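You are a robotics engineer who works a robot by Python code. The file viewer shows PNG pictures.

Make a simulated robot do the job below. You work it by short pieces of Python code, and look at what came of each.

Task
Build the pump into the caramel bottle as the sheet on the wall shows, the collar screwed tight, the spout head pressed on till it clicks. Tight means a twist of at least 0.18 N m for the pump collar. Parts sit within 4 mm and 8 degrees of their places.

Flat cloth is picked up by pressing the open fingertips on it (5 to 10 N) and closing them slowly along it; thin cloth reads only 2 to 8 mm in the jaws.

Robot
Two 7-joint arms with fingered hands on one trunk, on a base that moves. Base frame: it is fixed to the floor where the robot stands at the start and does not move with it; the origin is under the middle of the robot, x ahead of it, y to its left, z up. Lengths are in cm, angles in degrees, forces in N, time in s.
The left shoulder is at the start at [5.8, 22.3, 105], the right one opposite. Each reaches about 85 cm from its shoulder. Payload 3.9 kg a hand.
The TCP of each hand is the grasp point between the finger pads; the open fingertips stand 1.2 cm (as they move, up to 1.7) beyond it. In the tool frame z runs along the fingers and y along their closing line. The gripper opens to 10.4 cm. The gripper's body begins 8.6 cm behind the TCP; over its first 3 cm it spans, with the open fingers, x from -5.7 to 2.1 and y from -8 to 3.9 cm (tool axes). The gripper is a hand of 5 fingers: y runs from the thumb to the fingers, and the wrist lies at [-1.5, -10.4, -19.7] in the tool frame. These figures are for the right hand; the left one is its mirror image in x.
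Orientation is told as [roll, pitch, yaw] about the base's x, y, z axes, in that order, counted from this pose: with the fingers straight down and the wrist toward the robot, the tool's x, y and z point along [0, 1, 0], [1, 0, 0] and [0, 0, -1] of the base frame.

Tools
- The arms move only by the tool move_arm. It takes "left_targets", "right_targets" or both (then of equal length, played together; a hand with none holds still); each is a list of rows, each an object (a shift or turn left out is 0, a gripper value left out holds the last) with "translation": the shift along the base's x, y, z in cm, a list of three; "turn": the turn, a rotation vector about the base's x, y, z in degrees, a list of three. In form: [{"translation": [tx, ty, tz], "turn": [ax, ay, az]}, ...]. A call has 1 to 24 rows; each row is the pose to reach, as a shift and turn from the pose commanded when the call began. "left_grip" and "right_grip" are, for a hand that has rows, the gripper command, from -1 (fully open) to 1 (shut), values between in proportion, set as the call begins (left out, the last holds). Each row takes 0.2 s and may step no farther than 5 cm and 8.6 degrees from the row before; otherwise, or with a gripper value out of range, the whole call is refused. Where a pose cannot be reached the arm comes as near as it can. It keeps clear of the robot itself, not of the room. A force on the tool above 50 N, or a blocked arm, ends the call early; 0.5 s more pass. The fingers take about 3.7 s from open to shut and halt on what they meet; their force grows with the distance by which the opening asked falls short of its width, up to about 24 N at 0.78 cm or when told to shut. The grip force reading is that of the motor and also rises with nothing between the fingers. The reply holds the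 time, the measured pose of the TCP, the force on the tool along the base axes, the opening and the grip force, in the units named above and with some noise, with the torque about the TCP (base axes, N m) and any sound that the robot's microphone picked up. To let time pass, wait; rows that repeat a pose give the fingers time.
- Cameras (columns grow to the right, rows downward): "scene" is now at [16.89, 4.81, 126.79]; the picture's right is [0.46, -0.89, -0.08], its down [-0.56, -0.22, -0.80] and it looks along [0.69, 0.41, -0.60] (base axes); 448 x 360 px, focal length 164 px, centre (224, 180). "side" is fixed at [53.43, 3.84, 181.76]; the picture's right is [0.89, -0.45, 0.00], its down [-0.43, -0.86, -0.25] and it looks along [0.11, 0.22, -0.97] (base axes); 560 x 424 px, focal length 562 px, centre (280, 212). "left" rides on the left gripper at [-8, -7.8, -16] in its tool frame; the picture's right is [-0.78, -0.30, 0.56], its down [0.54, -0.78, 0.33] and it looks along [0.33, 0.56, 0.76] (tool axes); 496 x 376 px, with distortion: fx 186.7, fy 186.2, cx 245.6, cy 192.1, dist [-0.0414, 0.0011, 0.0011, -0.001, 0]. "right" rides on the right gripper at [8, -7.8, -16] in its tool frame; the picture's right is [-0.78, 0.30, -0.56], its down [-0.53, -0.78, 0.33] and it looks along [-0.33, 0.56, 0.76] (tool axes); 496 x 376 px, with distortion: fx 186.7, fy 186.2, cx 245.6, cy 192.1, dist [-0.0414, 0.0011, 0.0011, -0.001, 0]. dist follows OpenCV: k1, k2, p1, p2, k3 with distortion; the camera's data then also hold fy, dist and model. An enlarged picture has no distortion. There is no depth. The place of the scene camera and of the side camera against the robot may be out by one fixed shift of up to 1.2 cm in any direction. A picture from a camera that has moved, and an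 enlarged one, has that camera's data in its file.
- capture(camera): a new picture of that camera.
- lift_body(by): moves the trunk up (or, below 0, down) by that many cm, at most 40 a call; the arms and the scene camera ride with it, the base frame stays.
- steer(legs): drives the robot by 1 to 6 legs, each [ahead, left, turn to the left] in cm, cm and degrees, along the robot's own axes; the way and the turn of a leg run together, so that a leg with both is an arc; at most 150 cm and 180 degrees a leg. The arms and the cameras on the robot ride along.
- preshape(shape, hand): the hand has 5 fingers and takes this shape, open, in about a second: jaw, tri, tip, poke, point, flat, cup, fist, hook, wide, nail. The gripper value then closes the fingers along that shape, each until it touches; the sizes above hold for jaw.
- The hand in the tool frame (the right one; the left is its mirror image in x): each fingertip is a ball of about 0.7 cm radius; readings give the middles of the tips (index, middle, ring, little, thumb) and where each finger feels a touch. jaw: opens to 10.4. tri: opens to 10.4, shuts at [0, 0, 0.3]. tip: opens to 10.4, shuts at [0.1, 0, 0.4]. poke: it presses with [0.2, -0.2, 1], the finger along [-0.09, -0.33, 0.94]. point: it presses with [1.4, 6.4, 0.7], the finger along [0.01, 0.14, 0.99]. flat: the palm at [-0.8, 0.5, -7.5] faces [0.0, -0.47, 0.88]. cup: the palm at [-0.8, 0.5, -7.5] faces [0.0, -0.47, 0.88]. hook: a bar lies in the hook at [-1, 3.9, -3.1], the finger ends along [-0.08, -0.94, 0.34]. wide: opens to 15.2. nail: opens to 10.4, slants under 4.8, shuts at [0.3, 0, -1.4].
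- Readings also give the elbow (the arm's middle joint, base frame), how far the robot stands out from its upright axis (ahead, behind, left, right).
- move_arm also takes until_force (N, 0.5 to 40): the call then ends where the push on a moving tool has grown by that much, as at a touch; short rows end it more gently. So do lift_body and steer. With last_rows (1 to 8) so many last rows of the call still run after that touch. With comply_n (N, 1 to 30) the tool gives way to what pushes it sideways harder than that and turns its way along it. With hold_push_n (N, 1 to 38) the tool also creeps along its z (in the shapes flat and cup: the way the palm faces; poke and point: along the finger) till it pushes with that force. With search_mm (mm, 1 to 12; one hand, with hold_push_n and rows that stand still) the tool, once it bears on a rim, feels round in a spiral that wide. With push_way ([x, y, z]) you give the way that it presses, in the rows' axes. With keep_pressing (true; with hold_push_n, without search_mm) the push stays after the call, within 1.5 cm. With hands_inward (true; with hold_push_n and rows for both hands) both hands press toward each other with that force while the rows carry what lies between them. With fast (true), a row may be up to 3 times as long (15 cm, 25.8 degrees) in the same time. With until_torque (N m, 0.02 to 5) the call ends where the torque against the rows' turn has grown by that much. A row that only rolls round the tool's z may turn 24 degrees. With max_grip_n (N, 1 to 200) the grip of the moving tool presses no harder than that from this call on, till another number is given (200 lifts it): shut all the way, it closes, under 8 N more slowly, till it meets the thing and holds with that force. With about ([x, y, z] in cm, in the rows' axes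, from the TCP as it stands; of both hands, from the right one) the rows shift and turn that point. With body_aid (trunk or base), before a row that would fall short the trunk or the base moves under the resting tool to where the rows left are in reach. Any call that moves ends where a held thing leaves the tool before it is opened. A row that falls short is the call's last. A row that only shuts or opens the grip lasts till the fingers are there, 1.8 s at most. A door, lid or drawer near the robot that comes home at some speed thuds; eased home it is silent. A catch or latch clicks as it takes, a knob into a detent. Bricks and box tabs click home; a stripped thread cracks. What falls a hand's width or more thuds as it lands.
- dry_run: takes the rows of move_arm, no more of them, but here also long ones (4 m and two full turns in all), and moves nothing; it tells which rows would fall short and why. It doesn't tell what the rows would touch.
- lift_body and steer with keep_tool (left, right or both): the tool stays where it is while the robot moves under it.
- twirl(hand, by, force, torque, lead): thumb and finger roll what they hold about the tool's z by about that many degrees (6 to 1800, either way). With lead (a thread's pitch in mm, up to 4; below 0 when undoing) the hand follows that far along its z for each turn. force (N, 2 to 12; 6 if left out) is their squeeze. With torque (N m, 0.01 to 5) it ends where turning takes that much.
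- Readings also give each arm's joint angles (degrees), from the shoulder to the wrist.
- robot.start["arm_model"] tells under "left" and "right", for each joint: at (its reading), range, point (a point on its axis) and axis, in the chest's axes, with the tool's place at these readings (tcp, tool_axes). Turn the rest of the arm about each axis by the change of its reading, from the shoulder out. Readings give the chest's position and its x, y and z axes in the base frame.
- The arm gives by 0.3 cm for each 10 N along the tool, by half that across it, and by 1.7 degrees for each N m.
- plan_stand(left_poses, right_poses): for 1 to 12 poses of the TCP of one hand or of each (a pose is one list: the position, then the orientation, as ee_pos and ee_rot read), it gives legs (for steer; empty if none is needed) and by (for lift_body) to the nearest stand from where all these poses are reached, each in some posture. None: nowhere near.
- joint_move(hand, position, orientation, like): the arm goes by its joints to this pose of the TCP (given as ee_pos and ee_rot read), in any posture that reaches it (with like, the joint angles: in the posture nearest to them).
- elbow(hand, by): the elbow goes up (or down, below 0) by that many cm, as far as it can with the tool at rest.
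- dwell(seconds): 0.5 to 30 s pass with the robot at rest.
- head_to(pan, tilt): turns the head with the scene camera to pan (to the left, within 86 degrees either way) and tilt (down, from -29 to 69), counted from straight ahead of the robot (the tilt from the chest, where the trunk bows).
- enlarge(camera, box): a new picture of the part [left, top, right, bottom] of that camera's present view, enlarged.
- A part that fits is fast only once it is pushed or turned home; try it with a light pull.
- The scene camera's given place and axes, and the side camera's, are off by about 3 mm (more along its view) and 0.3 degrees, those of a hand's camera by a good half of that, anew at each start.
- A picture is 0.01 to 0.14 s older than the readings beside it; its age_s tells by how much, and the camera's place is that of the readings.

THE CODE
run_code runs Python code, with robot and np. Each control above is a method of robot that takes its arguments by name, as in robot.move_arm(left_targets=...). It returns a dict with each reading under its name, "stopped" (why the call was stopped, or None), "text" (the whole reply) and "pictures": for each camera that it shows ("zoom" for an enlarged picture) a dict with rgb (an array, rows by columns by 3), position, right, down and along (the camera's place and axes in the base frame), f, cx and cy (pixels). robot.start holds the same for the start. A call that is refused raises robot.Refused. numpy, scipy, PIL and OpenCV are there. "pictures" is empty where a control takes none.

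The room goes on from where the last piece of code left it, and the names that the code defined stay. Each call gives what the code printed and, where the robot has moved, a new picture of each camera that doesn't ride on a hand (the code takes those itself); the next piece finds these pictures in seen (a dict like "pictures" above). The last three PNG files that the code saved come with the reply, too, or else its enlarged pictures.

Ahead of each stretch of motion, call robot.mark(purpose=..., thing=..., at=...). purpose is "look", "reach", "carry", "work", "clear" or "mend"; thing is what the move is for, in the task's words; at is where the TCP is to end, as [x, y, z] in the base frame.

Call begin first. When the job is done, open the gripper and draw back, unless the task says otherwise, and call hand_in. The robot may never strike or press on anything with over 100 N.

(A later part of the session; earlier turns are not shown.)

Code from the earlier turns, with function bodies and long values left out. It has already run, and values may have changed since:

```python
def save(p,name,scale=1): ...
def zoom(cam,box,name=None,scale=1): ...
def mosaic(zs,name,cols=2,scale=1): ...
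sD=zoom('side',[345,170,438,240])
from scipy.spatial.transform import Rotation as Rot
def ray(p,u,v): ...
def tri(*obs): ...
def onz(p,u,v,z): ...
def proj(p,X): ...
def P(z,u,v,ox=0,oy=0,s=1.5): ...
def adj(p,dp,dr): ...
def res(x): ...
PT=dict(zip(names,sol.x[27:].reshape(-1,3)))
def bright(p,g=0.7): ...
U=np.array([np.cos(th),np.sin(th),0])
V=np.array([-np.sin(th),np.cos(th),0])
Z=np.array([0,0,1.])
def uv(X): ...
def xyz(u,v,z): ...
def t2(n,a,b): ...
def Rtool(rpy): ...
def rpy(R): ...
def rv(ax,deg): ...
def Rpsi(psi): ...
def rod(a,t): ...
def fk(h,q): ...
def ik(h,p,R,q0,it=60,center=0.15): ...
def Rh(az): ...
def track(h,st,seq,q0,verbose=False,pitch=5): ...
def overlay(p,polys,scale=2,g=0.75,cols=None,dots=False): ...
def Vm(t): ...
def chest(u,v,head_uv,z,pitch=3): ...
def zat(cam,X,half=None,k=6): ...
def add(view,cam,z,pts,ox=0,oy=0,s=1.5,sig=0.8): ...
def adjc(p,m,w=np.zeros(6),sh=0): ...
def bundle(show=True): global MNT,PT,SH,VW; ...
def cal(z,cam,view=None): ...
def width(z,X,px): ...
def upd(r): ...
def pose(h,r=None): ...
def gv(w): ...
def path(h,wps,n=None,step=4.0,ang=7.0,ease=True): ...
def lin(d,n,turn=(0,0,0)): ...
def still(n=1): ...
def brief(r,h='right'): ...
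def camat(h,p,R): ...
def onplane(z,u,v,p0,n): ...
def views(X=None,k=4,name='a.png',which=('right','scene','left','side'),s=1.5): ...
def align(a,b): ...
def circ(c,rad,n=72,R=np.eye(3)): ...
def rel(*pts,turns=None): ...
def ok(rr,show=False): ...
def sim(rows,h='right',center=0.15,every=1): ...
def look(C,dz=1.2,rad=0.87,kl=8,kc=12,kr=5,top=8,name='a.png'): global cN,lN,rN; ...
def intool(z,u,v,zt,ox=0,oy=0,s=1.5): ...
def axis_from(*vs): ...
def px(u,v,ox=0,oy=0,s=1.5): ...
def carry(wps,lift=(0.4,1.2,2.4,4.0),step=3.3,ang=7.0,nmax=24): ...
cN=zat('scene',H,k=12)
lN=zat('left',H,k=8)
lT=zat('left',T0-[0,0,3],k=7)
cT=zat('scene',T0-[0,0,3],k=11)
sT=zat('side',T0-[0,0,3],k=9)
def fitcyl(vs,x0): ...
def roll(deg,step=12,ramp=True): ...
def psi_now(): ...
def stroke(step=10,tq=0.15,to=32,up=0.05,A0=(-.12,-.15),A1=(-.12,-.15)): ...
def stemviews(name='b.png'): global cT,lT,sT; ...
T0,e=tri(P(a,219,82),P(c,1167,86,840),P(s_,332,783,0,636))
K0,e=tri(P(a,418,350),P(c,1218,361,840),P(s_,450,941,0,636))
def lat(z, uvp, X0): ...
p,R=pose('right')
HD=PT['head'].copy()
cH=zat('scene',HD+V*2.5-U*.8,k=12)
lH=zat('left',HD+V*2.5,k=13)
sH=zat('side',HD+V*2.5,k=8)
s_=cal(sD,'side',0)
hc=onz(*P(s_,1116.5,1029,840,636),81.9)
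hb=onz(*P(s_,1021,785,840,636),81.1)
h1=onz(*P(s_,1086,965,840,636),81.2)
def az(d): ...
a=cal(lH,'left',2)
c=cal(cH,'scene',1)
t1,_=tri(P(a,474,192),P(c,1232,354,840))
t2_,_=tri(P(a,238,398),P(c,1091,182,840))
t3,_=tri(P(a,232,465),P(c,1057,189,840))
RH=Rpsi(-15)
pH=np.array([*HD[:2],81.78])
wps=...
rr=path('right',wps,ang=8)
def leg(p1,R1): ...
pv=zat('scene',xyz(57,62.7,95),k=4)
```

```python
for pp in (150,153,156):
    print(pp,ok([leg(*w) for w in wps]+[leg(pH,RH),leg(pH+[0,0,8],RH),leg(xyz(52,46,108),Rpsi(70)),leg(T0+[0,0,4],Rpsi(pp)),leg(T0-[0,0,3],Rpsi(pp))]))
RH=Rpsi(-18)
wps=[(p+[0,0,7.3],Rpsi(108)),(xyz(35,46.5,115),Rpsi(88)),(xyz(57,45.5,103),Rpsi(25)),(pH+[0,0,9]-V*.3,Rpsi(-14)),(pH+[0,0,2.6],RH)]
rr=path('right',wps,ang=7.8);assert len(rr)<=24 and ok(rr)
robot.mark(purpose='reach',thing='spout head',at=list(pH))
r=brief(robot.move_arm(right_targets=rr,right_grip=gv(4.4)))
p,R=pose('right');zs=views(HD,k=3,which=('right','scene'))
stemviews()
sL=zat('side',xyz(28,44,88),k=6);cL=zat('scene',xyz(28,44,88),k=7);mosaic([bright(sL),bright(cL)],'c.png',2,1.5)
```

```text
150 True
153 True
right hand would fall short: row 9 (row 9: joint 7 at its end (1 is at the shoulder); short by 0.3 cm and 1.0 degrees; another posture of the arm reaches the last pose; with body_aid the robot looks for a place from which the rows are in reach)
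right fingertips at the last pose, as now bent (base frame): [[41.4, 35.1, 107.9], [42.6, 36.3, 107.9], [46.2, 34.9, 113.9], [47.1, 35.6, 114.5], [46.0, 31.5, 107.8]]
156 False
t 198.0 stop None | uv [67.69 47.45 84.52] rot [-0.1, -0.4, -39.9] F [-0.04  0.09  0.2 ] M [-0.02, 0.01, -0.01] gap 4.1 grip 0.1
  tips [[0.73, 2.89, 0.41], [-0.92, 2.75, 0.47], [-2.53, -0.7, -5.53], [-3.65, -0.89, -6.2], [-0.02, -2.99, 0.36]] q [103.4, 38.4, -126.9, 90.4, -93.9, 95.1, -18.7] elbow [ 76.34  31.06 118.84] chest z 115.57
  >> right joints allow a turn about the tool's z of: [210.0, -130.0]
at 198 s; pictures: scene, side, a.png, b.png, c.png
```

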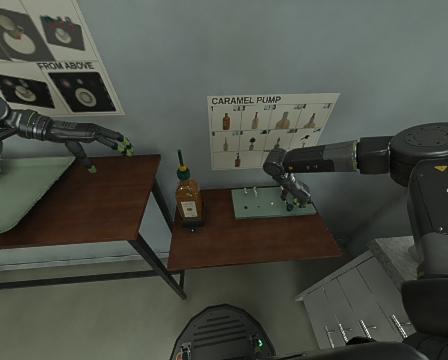

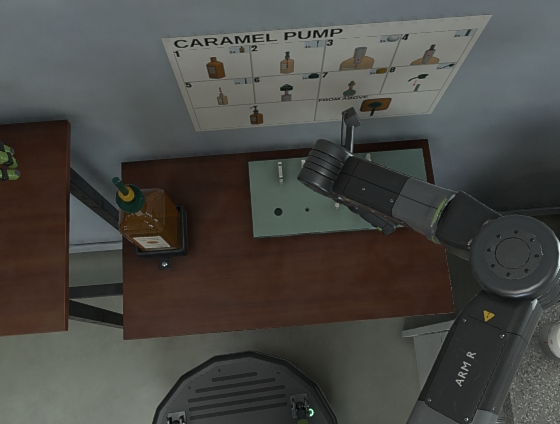

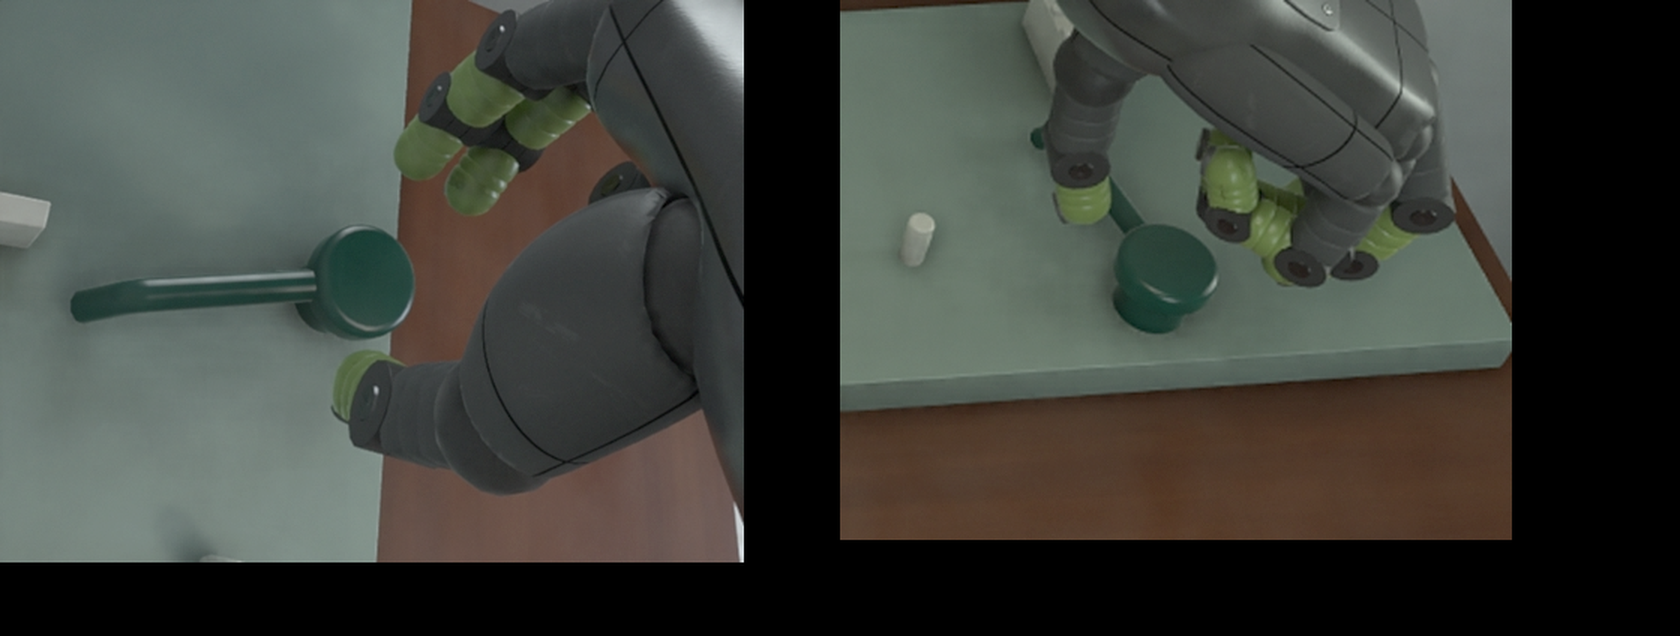

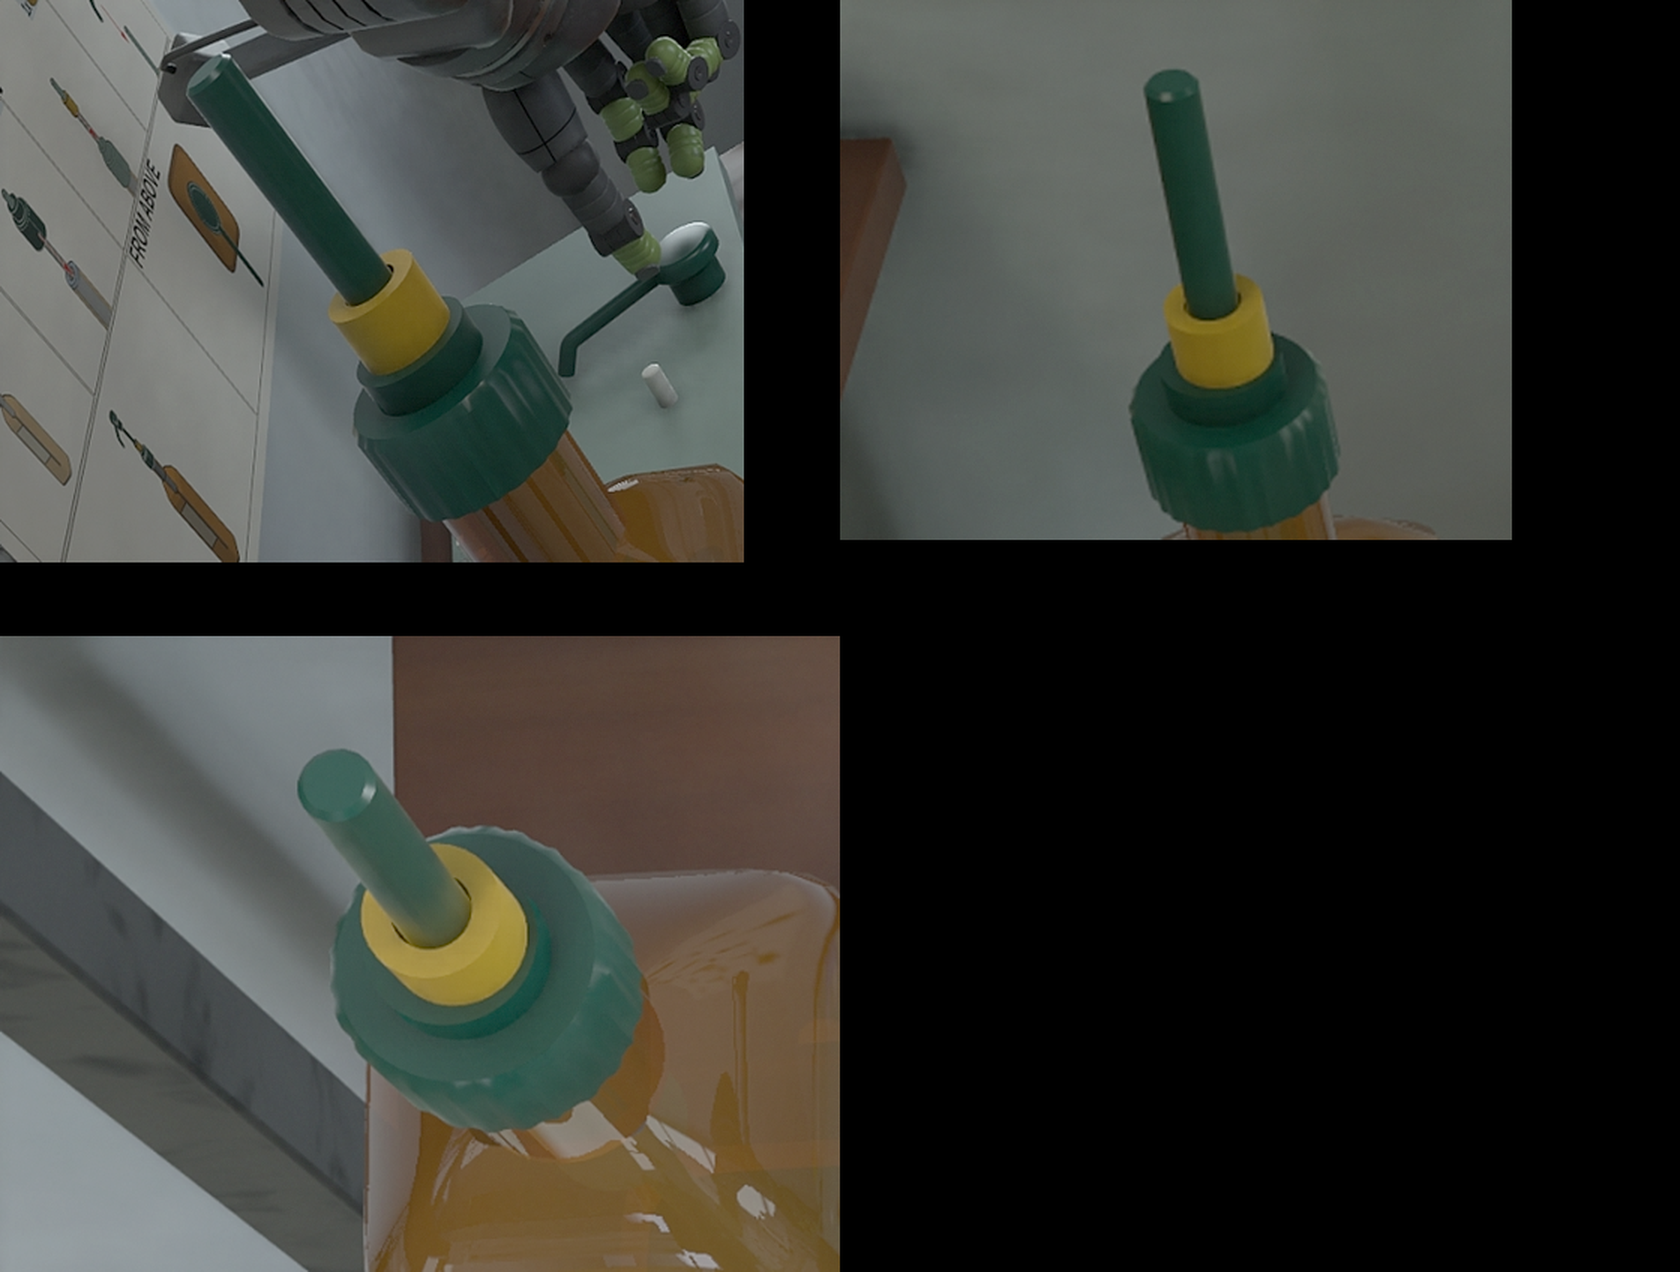

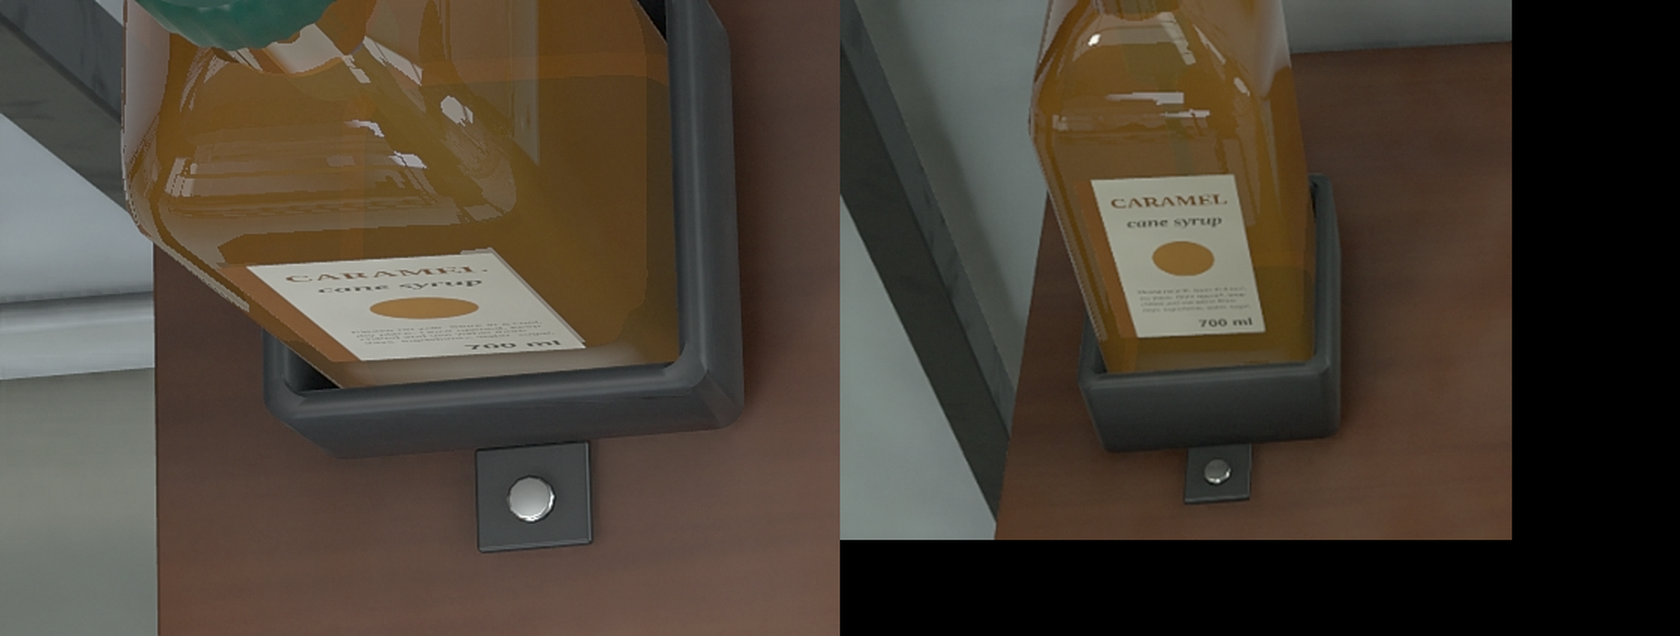

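```python
s_=cal(sL,'side',0)
print('label dir',az(onz(*P(s_,490,249),93.87)-onz(*P(s_,246,265.5),93.87)),az(onz(*P(s_,584,348),85)-onz(*P(s_,358,361),85)))
c=cal(cL,'scene',1);print(az(onz(*P(c,1232,174.5,840),93.87)-onz(*P(c,1091,181,840),93.87)))
a=cal(lT,'left',2);c=cal(cT,'scene',1);s_=cal(sT,'side',0)
T0,e=tri(P(a,206.5,72),P(c,1171,82,840),P(s_,334,781,0,636));print('stem top',uv(T0),e)
ht=intool(zs['right'],367,279,p[2]-81.85);print(ht,'index',intool(zs['right'],419,154,.4),'middle',intool(zs['right'],470,189,.4))
d=uv(R@np.array([ht[0],ht[1]+0.08,0]));print(d);assert np.abs(d).max()<0.6
dz=p[2]-81.8
rr=rel(*[(d[0],d[1],-z*dz) for z in (0.2,.45,.7,.88,1)])
r=brief(robot.move_arm(right_targets=rr,until_force=2.5))
p,R=pose('right');zs=views(HD,k=4,which=('right','scene','left'))
```

```text
label dir 359.29250654381275 358.6823531159086
359.03173144316656
stem top [ 28.19  47.51 111.38] [0.03 0.04 0.02]
[-0.08  0.13  2.67] index [0.8  2.79 0.4 ] middle [-0.92  2.76  0.4 ]
[ 0.17 -0.14  0.  ]
t 199.6 stop None | uv [67.81 47.14 81.48] rot [-0.1, -0.5, -39.9] F [-0.15  0.37 -0.5 ] M [0.01, 0.01, 0.0] gap 4.1 grip 0.1
  tips [[0.73, 2.89, 0.41], [-0.92, 2.75, 0.47], [-2.53, -0.7, -5.53], [-3.65, -0.89, -6.2], [-0.02, -2.99, 0.36]] q [100.0, 37.7, -127.4, 89.0, -95.5, 92.5, -17.7] elbow [ 75.7   31.37 117.71] chest z 115.57
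  >> right joints allow a turn about the tool's z of: [210.0, -130.0]
at 200 s; pictures: scene, side, a.png
```

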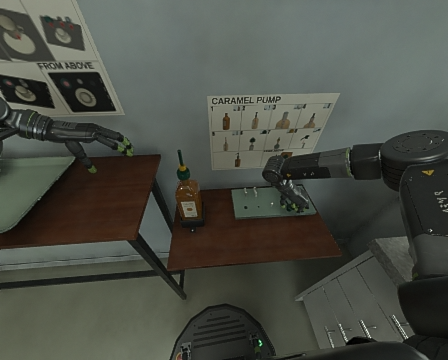

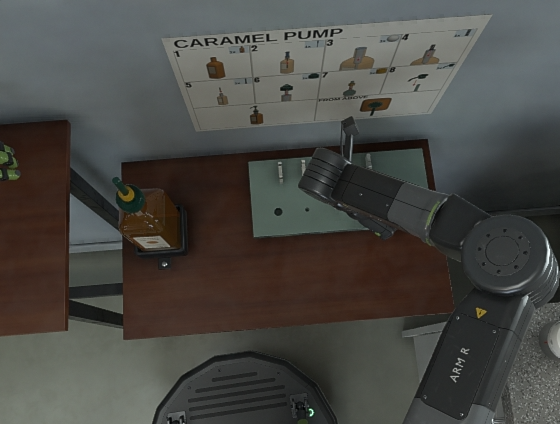

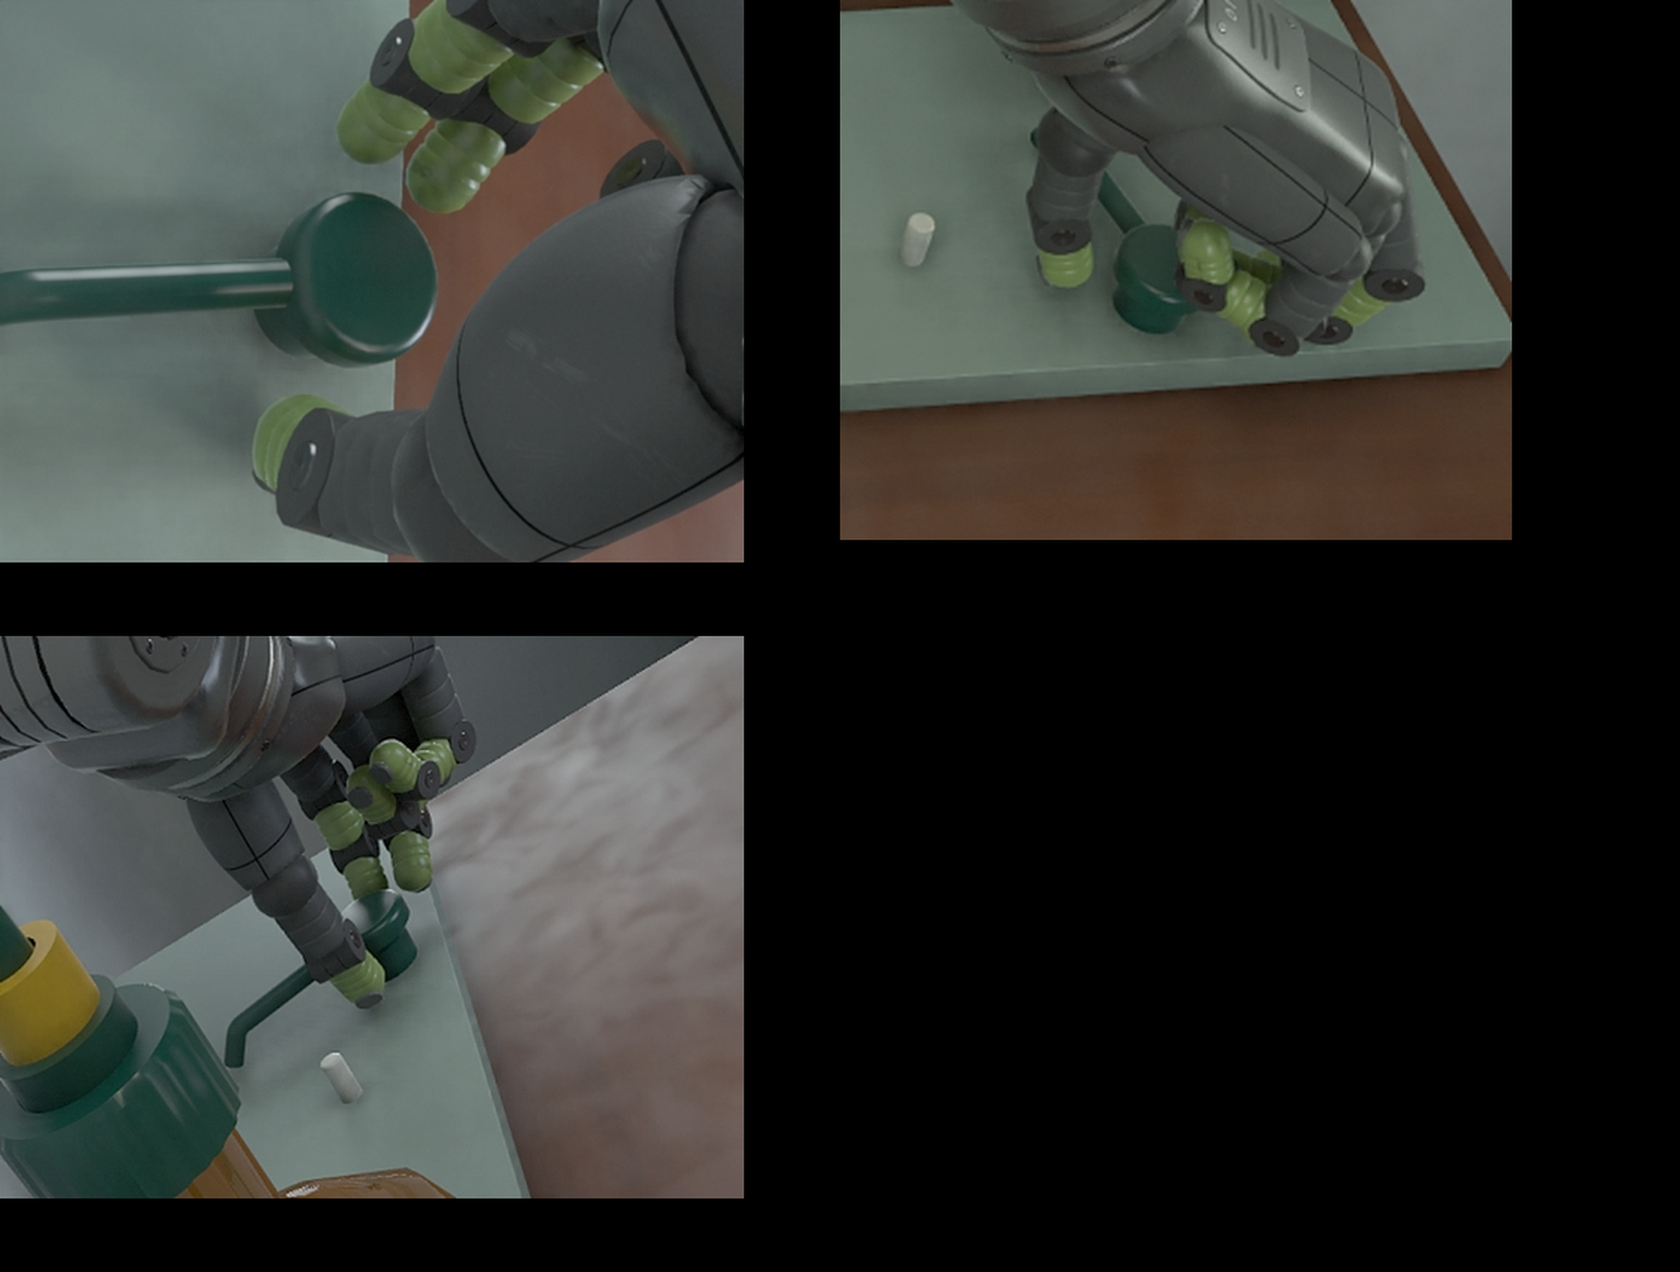

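```python
print([intool(zs['right'],371,274,t) for t in (-.5,-.39,-.2,0)])
c0=np.array([*t1[:2],0]);cs=[circ(c0+[0,0,81.7],1.47,40),circ(c0+[0,0,81.0],1.47,40),circ(c0+[0,0,79.6],1.05,30)]
tp=[p+R@np.array(t) for t in r['right_fingertips']]
mosaic([overlay(cal(lH,'left',2),cs,2,dots=True),overlay(cal(cH,'scene',1),cs,2,dots=True),overlay(cal(zs['left'],'left',2),cs+tp,2,dots=True),overlay(cal(zs['scene'],'scene',1),cs+tp,2,dots=True)],'a.png')
```

```text
[array([ 0.1 ,  0.05, -0.5 ]), array([ 0.04,  0.11, -0.39]), array([-0.05,  0.2 , -0.2 ]), array([-0.15,  0.3 , -0.  ])]
at 200 s; pictures: a.png
```

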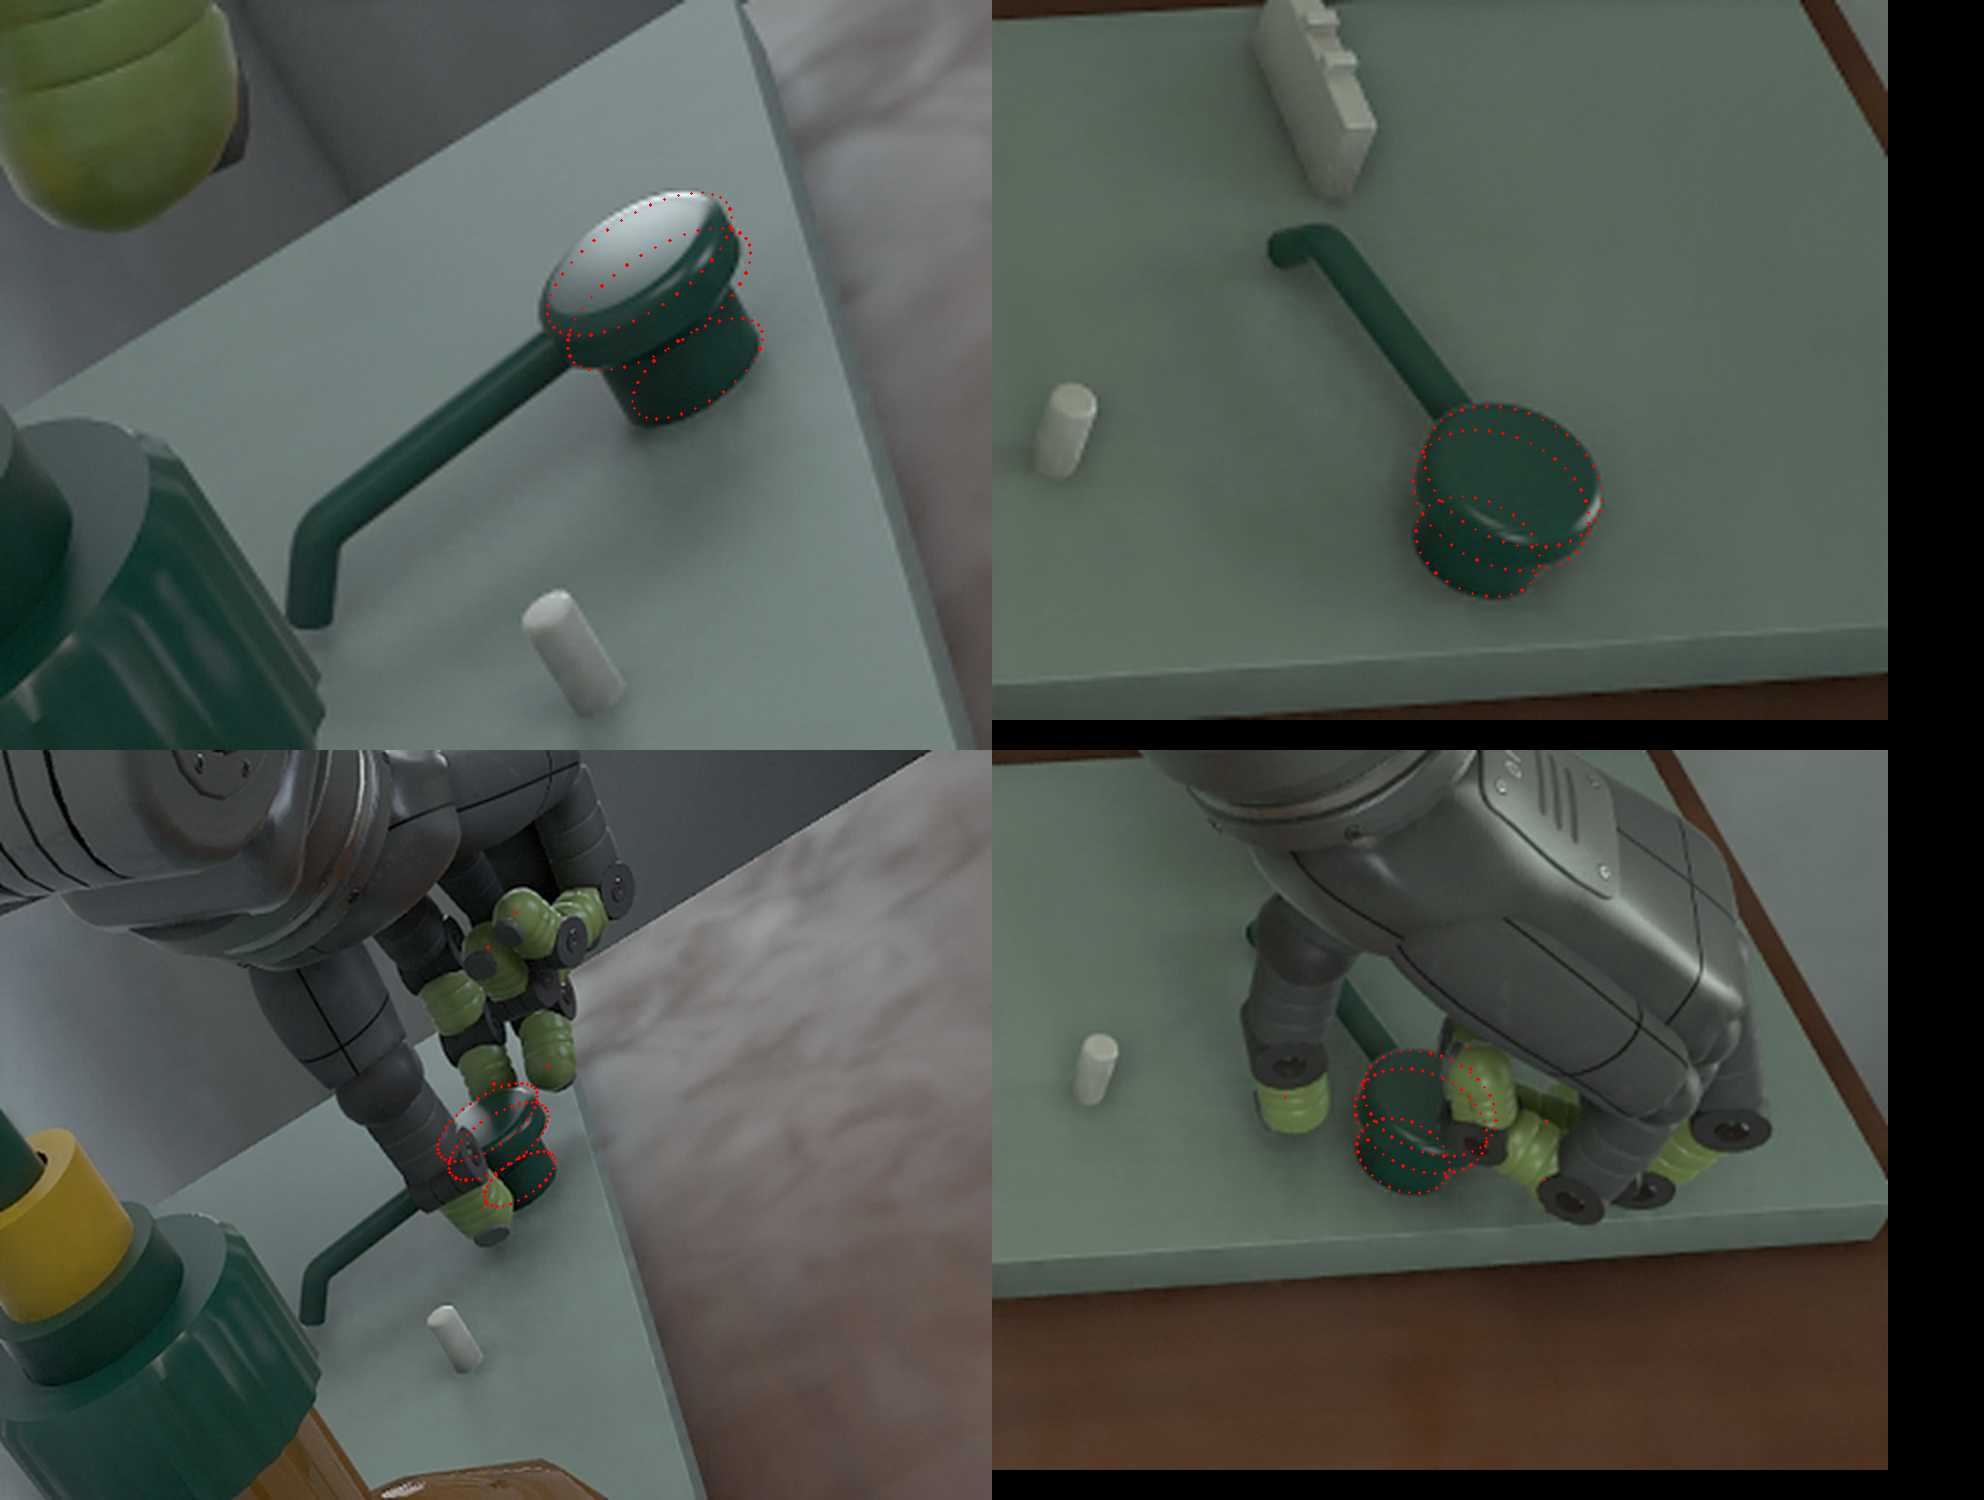

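```python
d=uv(R@np.array([0,0.12,-0.22]))
r=brief(robot.move_arm(right_targets=rel(*[d]*6),right_grip=1,max_grip_n=12))
p,R=pose('right');zs=views(HD+V*2,k=3,which=('right','left'))
```

```text
t 201.3 stop None | uv [68.01 47.02 81.83] rot [-0.1, -0.4, -39.9] F [-0.47  0.35  1.3 ] M [0.0, -0.05, 0.0] gap 1.94 grip 9.5
  tips [[0.86, 1.93, 0.52], [-0.9, 1.67, 0.46], [-2.37, -0.75, -6.0], [-3.61, -0.76, -6.58], [-0.04, -1.89, 0.3]] q [100.4, 38.1, -127.4, 89.3, -95.5, 92.8, -17.9] elbow [ 76.1   31.16 117.67] chest z 115.57
  >> right_mean force: [0.18, 0.05, 0.28]
  >> right_touch: [[0.69, 1.49, 0.53], [-0.68, 1.2, 0.49], -, -, [0.03, -1.49, 0.39]]
  >> right joints allow a turn about the tool's z of: [210.0, -130.0]
at 201 s; pictures: scene, side, a.png
```

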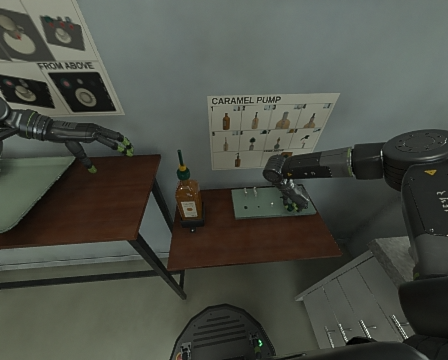

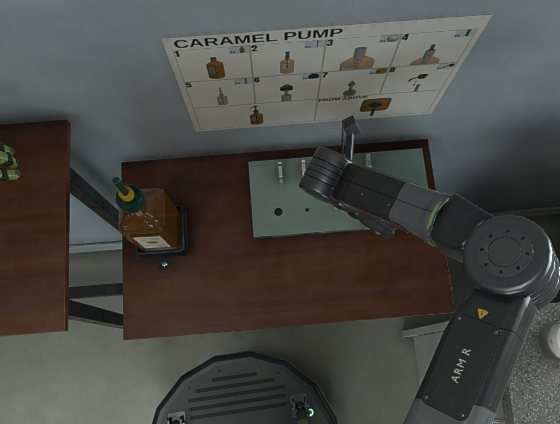

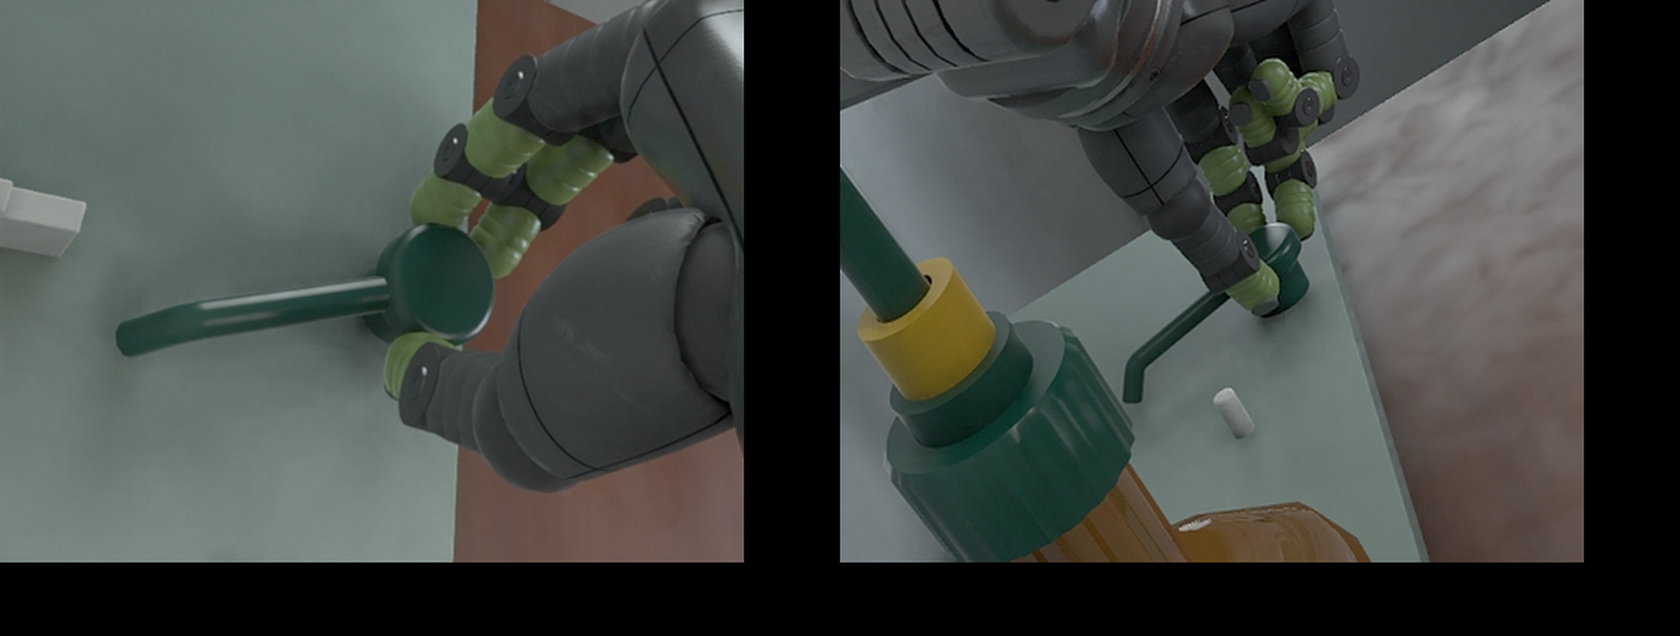

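```python
z=zs['right'];h0=intool(z,446,279,p[2]-81.87);h1=intool(z,193,318,p[2]-81.1);h2=intool(z,124,339,p[2]-79.95)
def sp(a,b): d=b-a;return np.degrees(np.arctan2(d[0],d[1]))
print(h0,sp(h0,h1),sp(h0,h2))
alpha=(sp(h0,h1)+sp(h0,h2))/2
psiP=269-alpha;print(psiP)
RN=Rpsi(psiP);hb=np.array([h0[0],h0[1],p[2]-79.6])
pN=T0+[0,0,0.9]-RN@hb
robot.mark(purpose='carry',thing='spout head',at=list(pN-[0,0,1.5]))
wps=[(p+[0,0,4.5],Rpsi(-14)),(xyz(64,46,93),Rpsi(10)),(xyz(50,45.5,109),Rpsi(72)),(xyz(35,47,116),Rpsi(125)),(pN,RN)]
rr=path('right',wps,ang=8,n=24)
A=Rot.from_rotvec(np.radians([[0,0,0]]+[a['turn'] for a in rr]));print(np.degrees((A[1:]*A[:-1].inv()).magnitude()).max(),[a['translation'][2] for a in rr[:3]])
assert ok(rr)
r=brief(robot.move_arm(right_targets=rr))
p,R=pose('right');look(T0,dz=1.2,rad=.4,kl=7,kc=10,kr=4,top=4)
```

```text
[ 0.27  0.11 -0.04] 124.93189026600508 125.69030522244933
143.6889022557728
7.584596426453779 [1.3273708207777277, 4.171991305459664, 7.1574907554610405]
t 206.7 stop None | uv [ 28.28  47.79 114.67] rot [0.3, 0.1, 121.9] F [-0.78  0.87  0.4 ] M [-0.02, 0.0, -0.02] gap 1.95 grip 12.1
  tips [[0.91, 1.9, 0.46], [-0.9, 1.63, 0.3], [-2.46, -0.37, -6.54], [-3.77, -0.45, -7.12], [-0.02, -1.78, 0.27]] q [118.5, 19.0, -90.5, 86.6, -78.7, 64.0, -158.8] elbow [ 65.56  32.16 128.96] chest z 115.76
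  >> right_touch: [[0.73, 1.53, 0.52], [-0.66, 1.37, 0.46], -, -, [-0.01, -1.29, 0.39]]
  >> right joints allow a turn about the tool's z of: [120.0, -10.0]
at 207 s; pictures: scene, side, a.png
```

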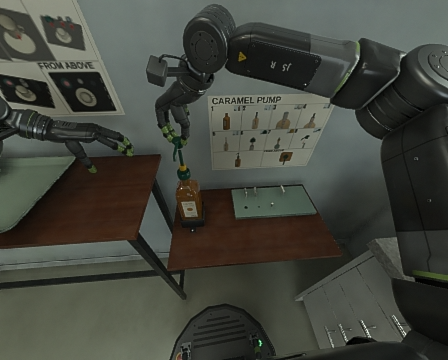

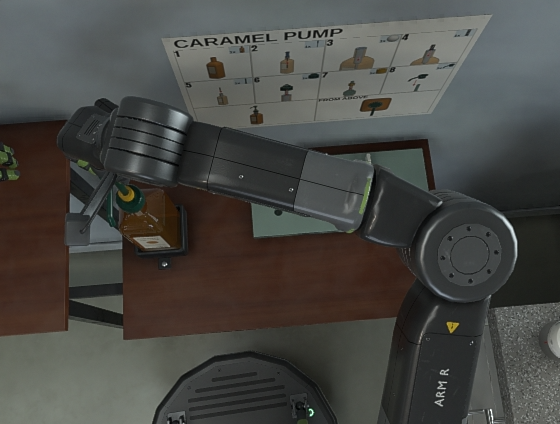

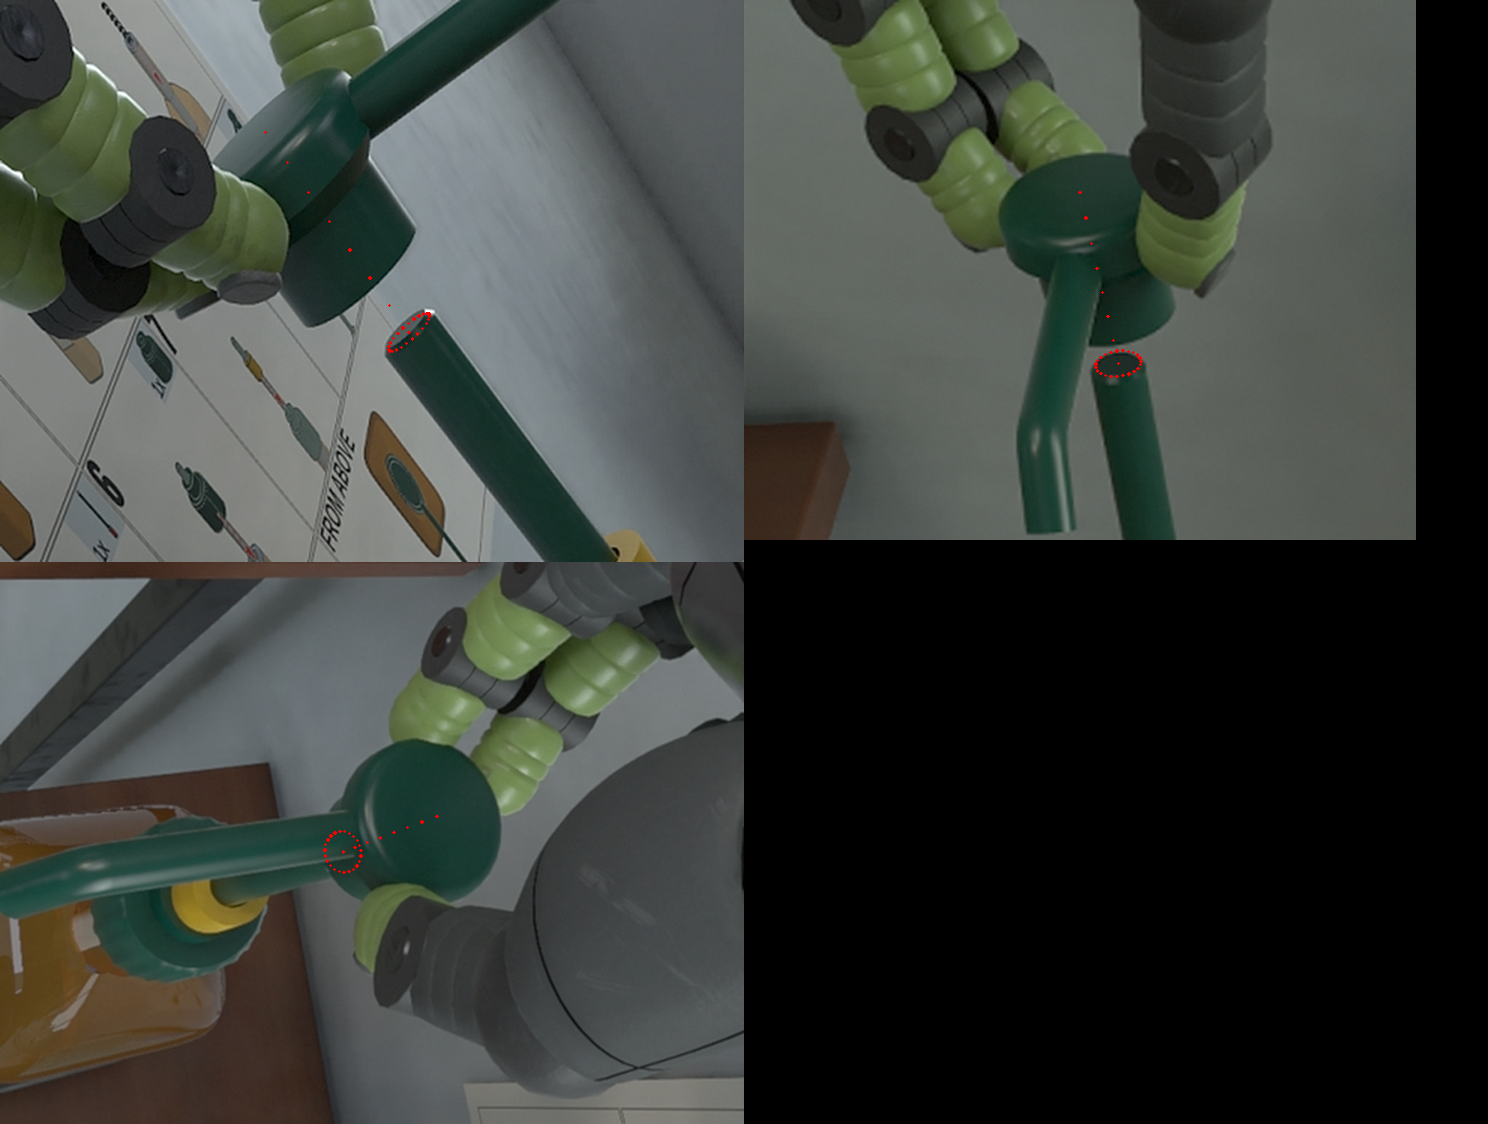

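```python
a=cal(lN,'left',2);b=cal(rN,'right');c=cal(cN,'scene',1)
for nm,z,pts,ox,oy in [('L boss R',a,[(371,166),(415,230)],0,0),('L boss L',a,[(283,292),(305,323)],0,0),('L stem R',a,[(436,315),(607,542)],0,0),('L stem L',a,[(385,355),(541,560)],0,0),
 ('S boss R',c,[(1171,285),(1174,305)],744,0),('S boss L',c,[(1042,285),(1046,300)],744,0),('S cap L',c,[(999,215),(1004,245)],744,0),('S stem L',c,[(1091,372),(1122,538)],744,0),('S stem R',c,[(1146,368),(1175,538)],744,0)]:
    print(nm,[lat(z,px(*q,ox,oy),T0)[:2] for q in pts])
l9=zat('left',T0+xyz(0,-2.5,1.8),k=4.5);c9=zat('scene',T0+xyz(0,-2.5,1.8),k=8);r9=zat('right',T0+xyz(0,-2.5,2),k=3.3)
Xb,e=tri(P(a,360.5,277),P(c,1111,311,744));print(uv(Xb),e)
def headmodel(Xb,azi,ax=Z):
    Rm=align(Z+1e-9*U,ax);d=Rm@(np.cos(np.radians(azi))*U+np.sin(np.radians(azi))*V);w=Rm@Z
    return [circ(Xb,1.07,30,Rm),circ(Xb+w*1.45,1.47,40,Rm),circ(Xb+w*2.15,1.47,40,Rm),np.linspace(Xb+w*1.65+d*1.5,Xb+w*1.5+d*5.87,10),Xb+w*.33+d*6.67]
mosaic([overlay(cal(z,cn,v),headmodel(Xb,269),2,.6,dots=True) for z,cn,v in((l9,'left',2),(c9,'scene',1),(r9,'right',None))],'a.png')
```

```text
L boss R [(0.934, 113.55), (0.933, 112.45)]
L boss L [(-1.145, 113.11), (-1.16, 112.55)]
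L stem R [(0.478, 111.3), (0.63, 106.58)]
L stem L [(-0.485, 111.37), (-0.405, 107.08)]
S boss R [(1.184, 112.83), (1.167, 112.41)]
S boss L [(-0.975, 113.24), (-0.97, 112.93)]
S cap L [(-1.389, 114.72), (-1.431, 114.15)]
S stem L [(-0.503, 111.31), (-0.647, 107.52)]
S stem R [(0.458, 111.19), (0.319, 107.28)]
[ 28.25  47.62 112.44] [0.02 0.02]
at 207 s; pictures: a.png
```

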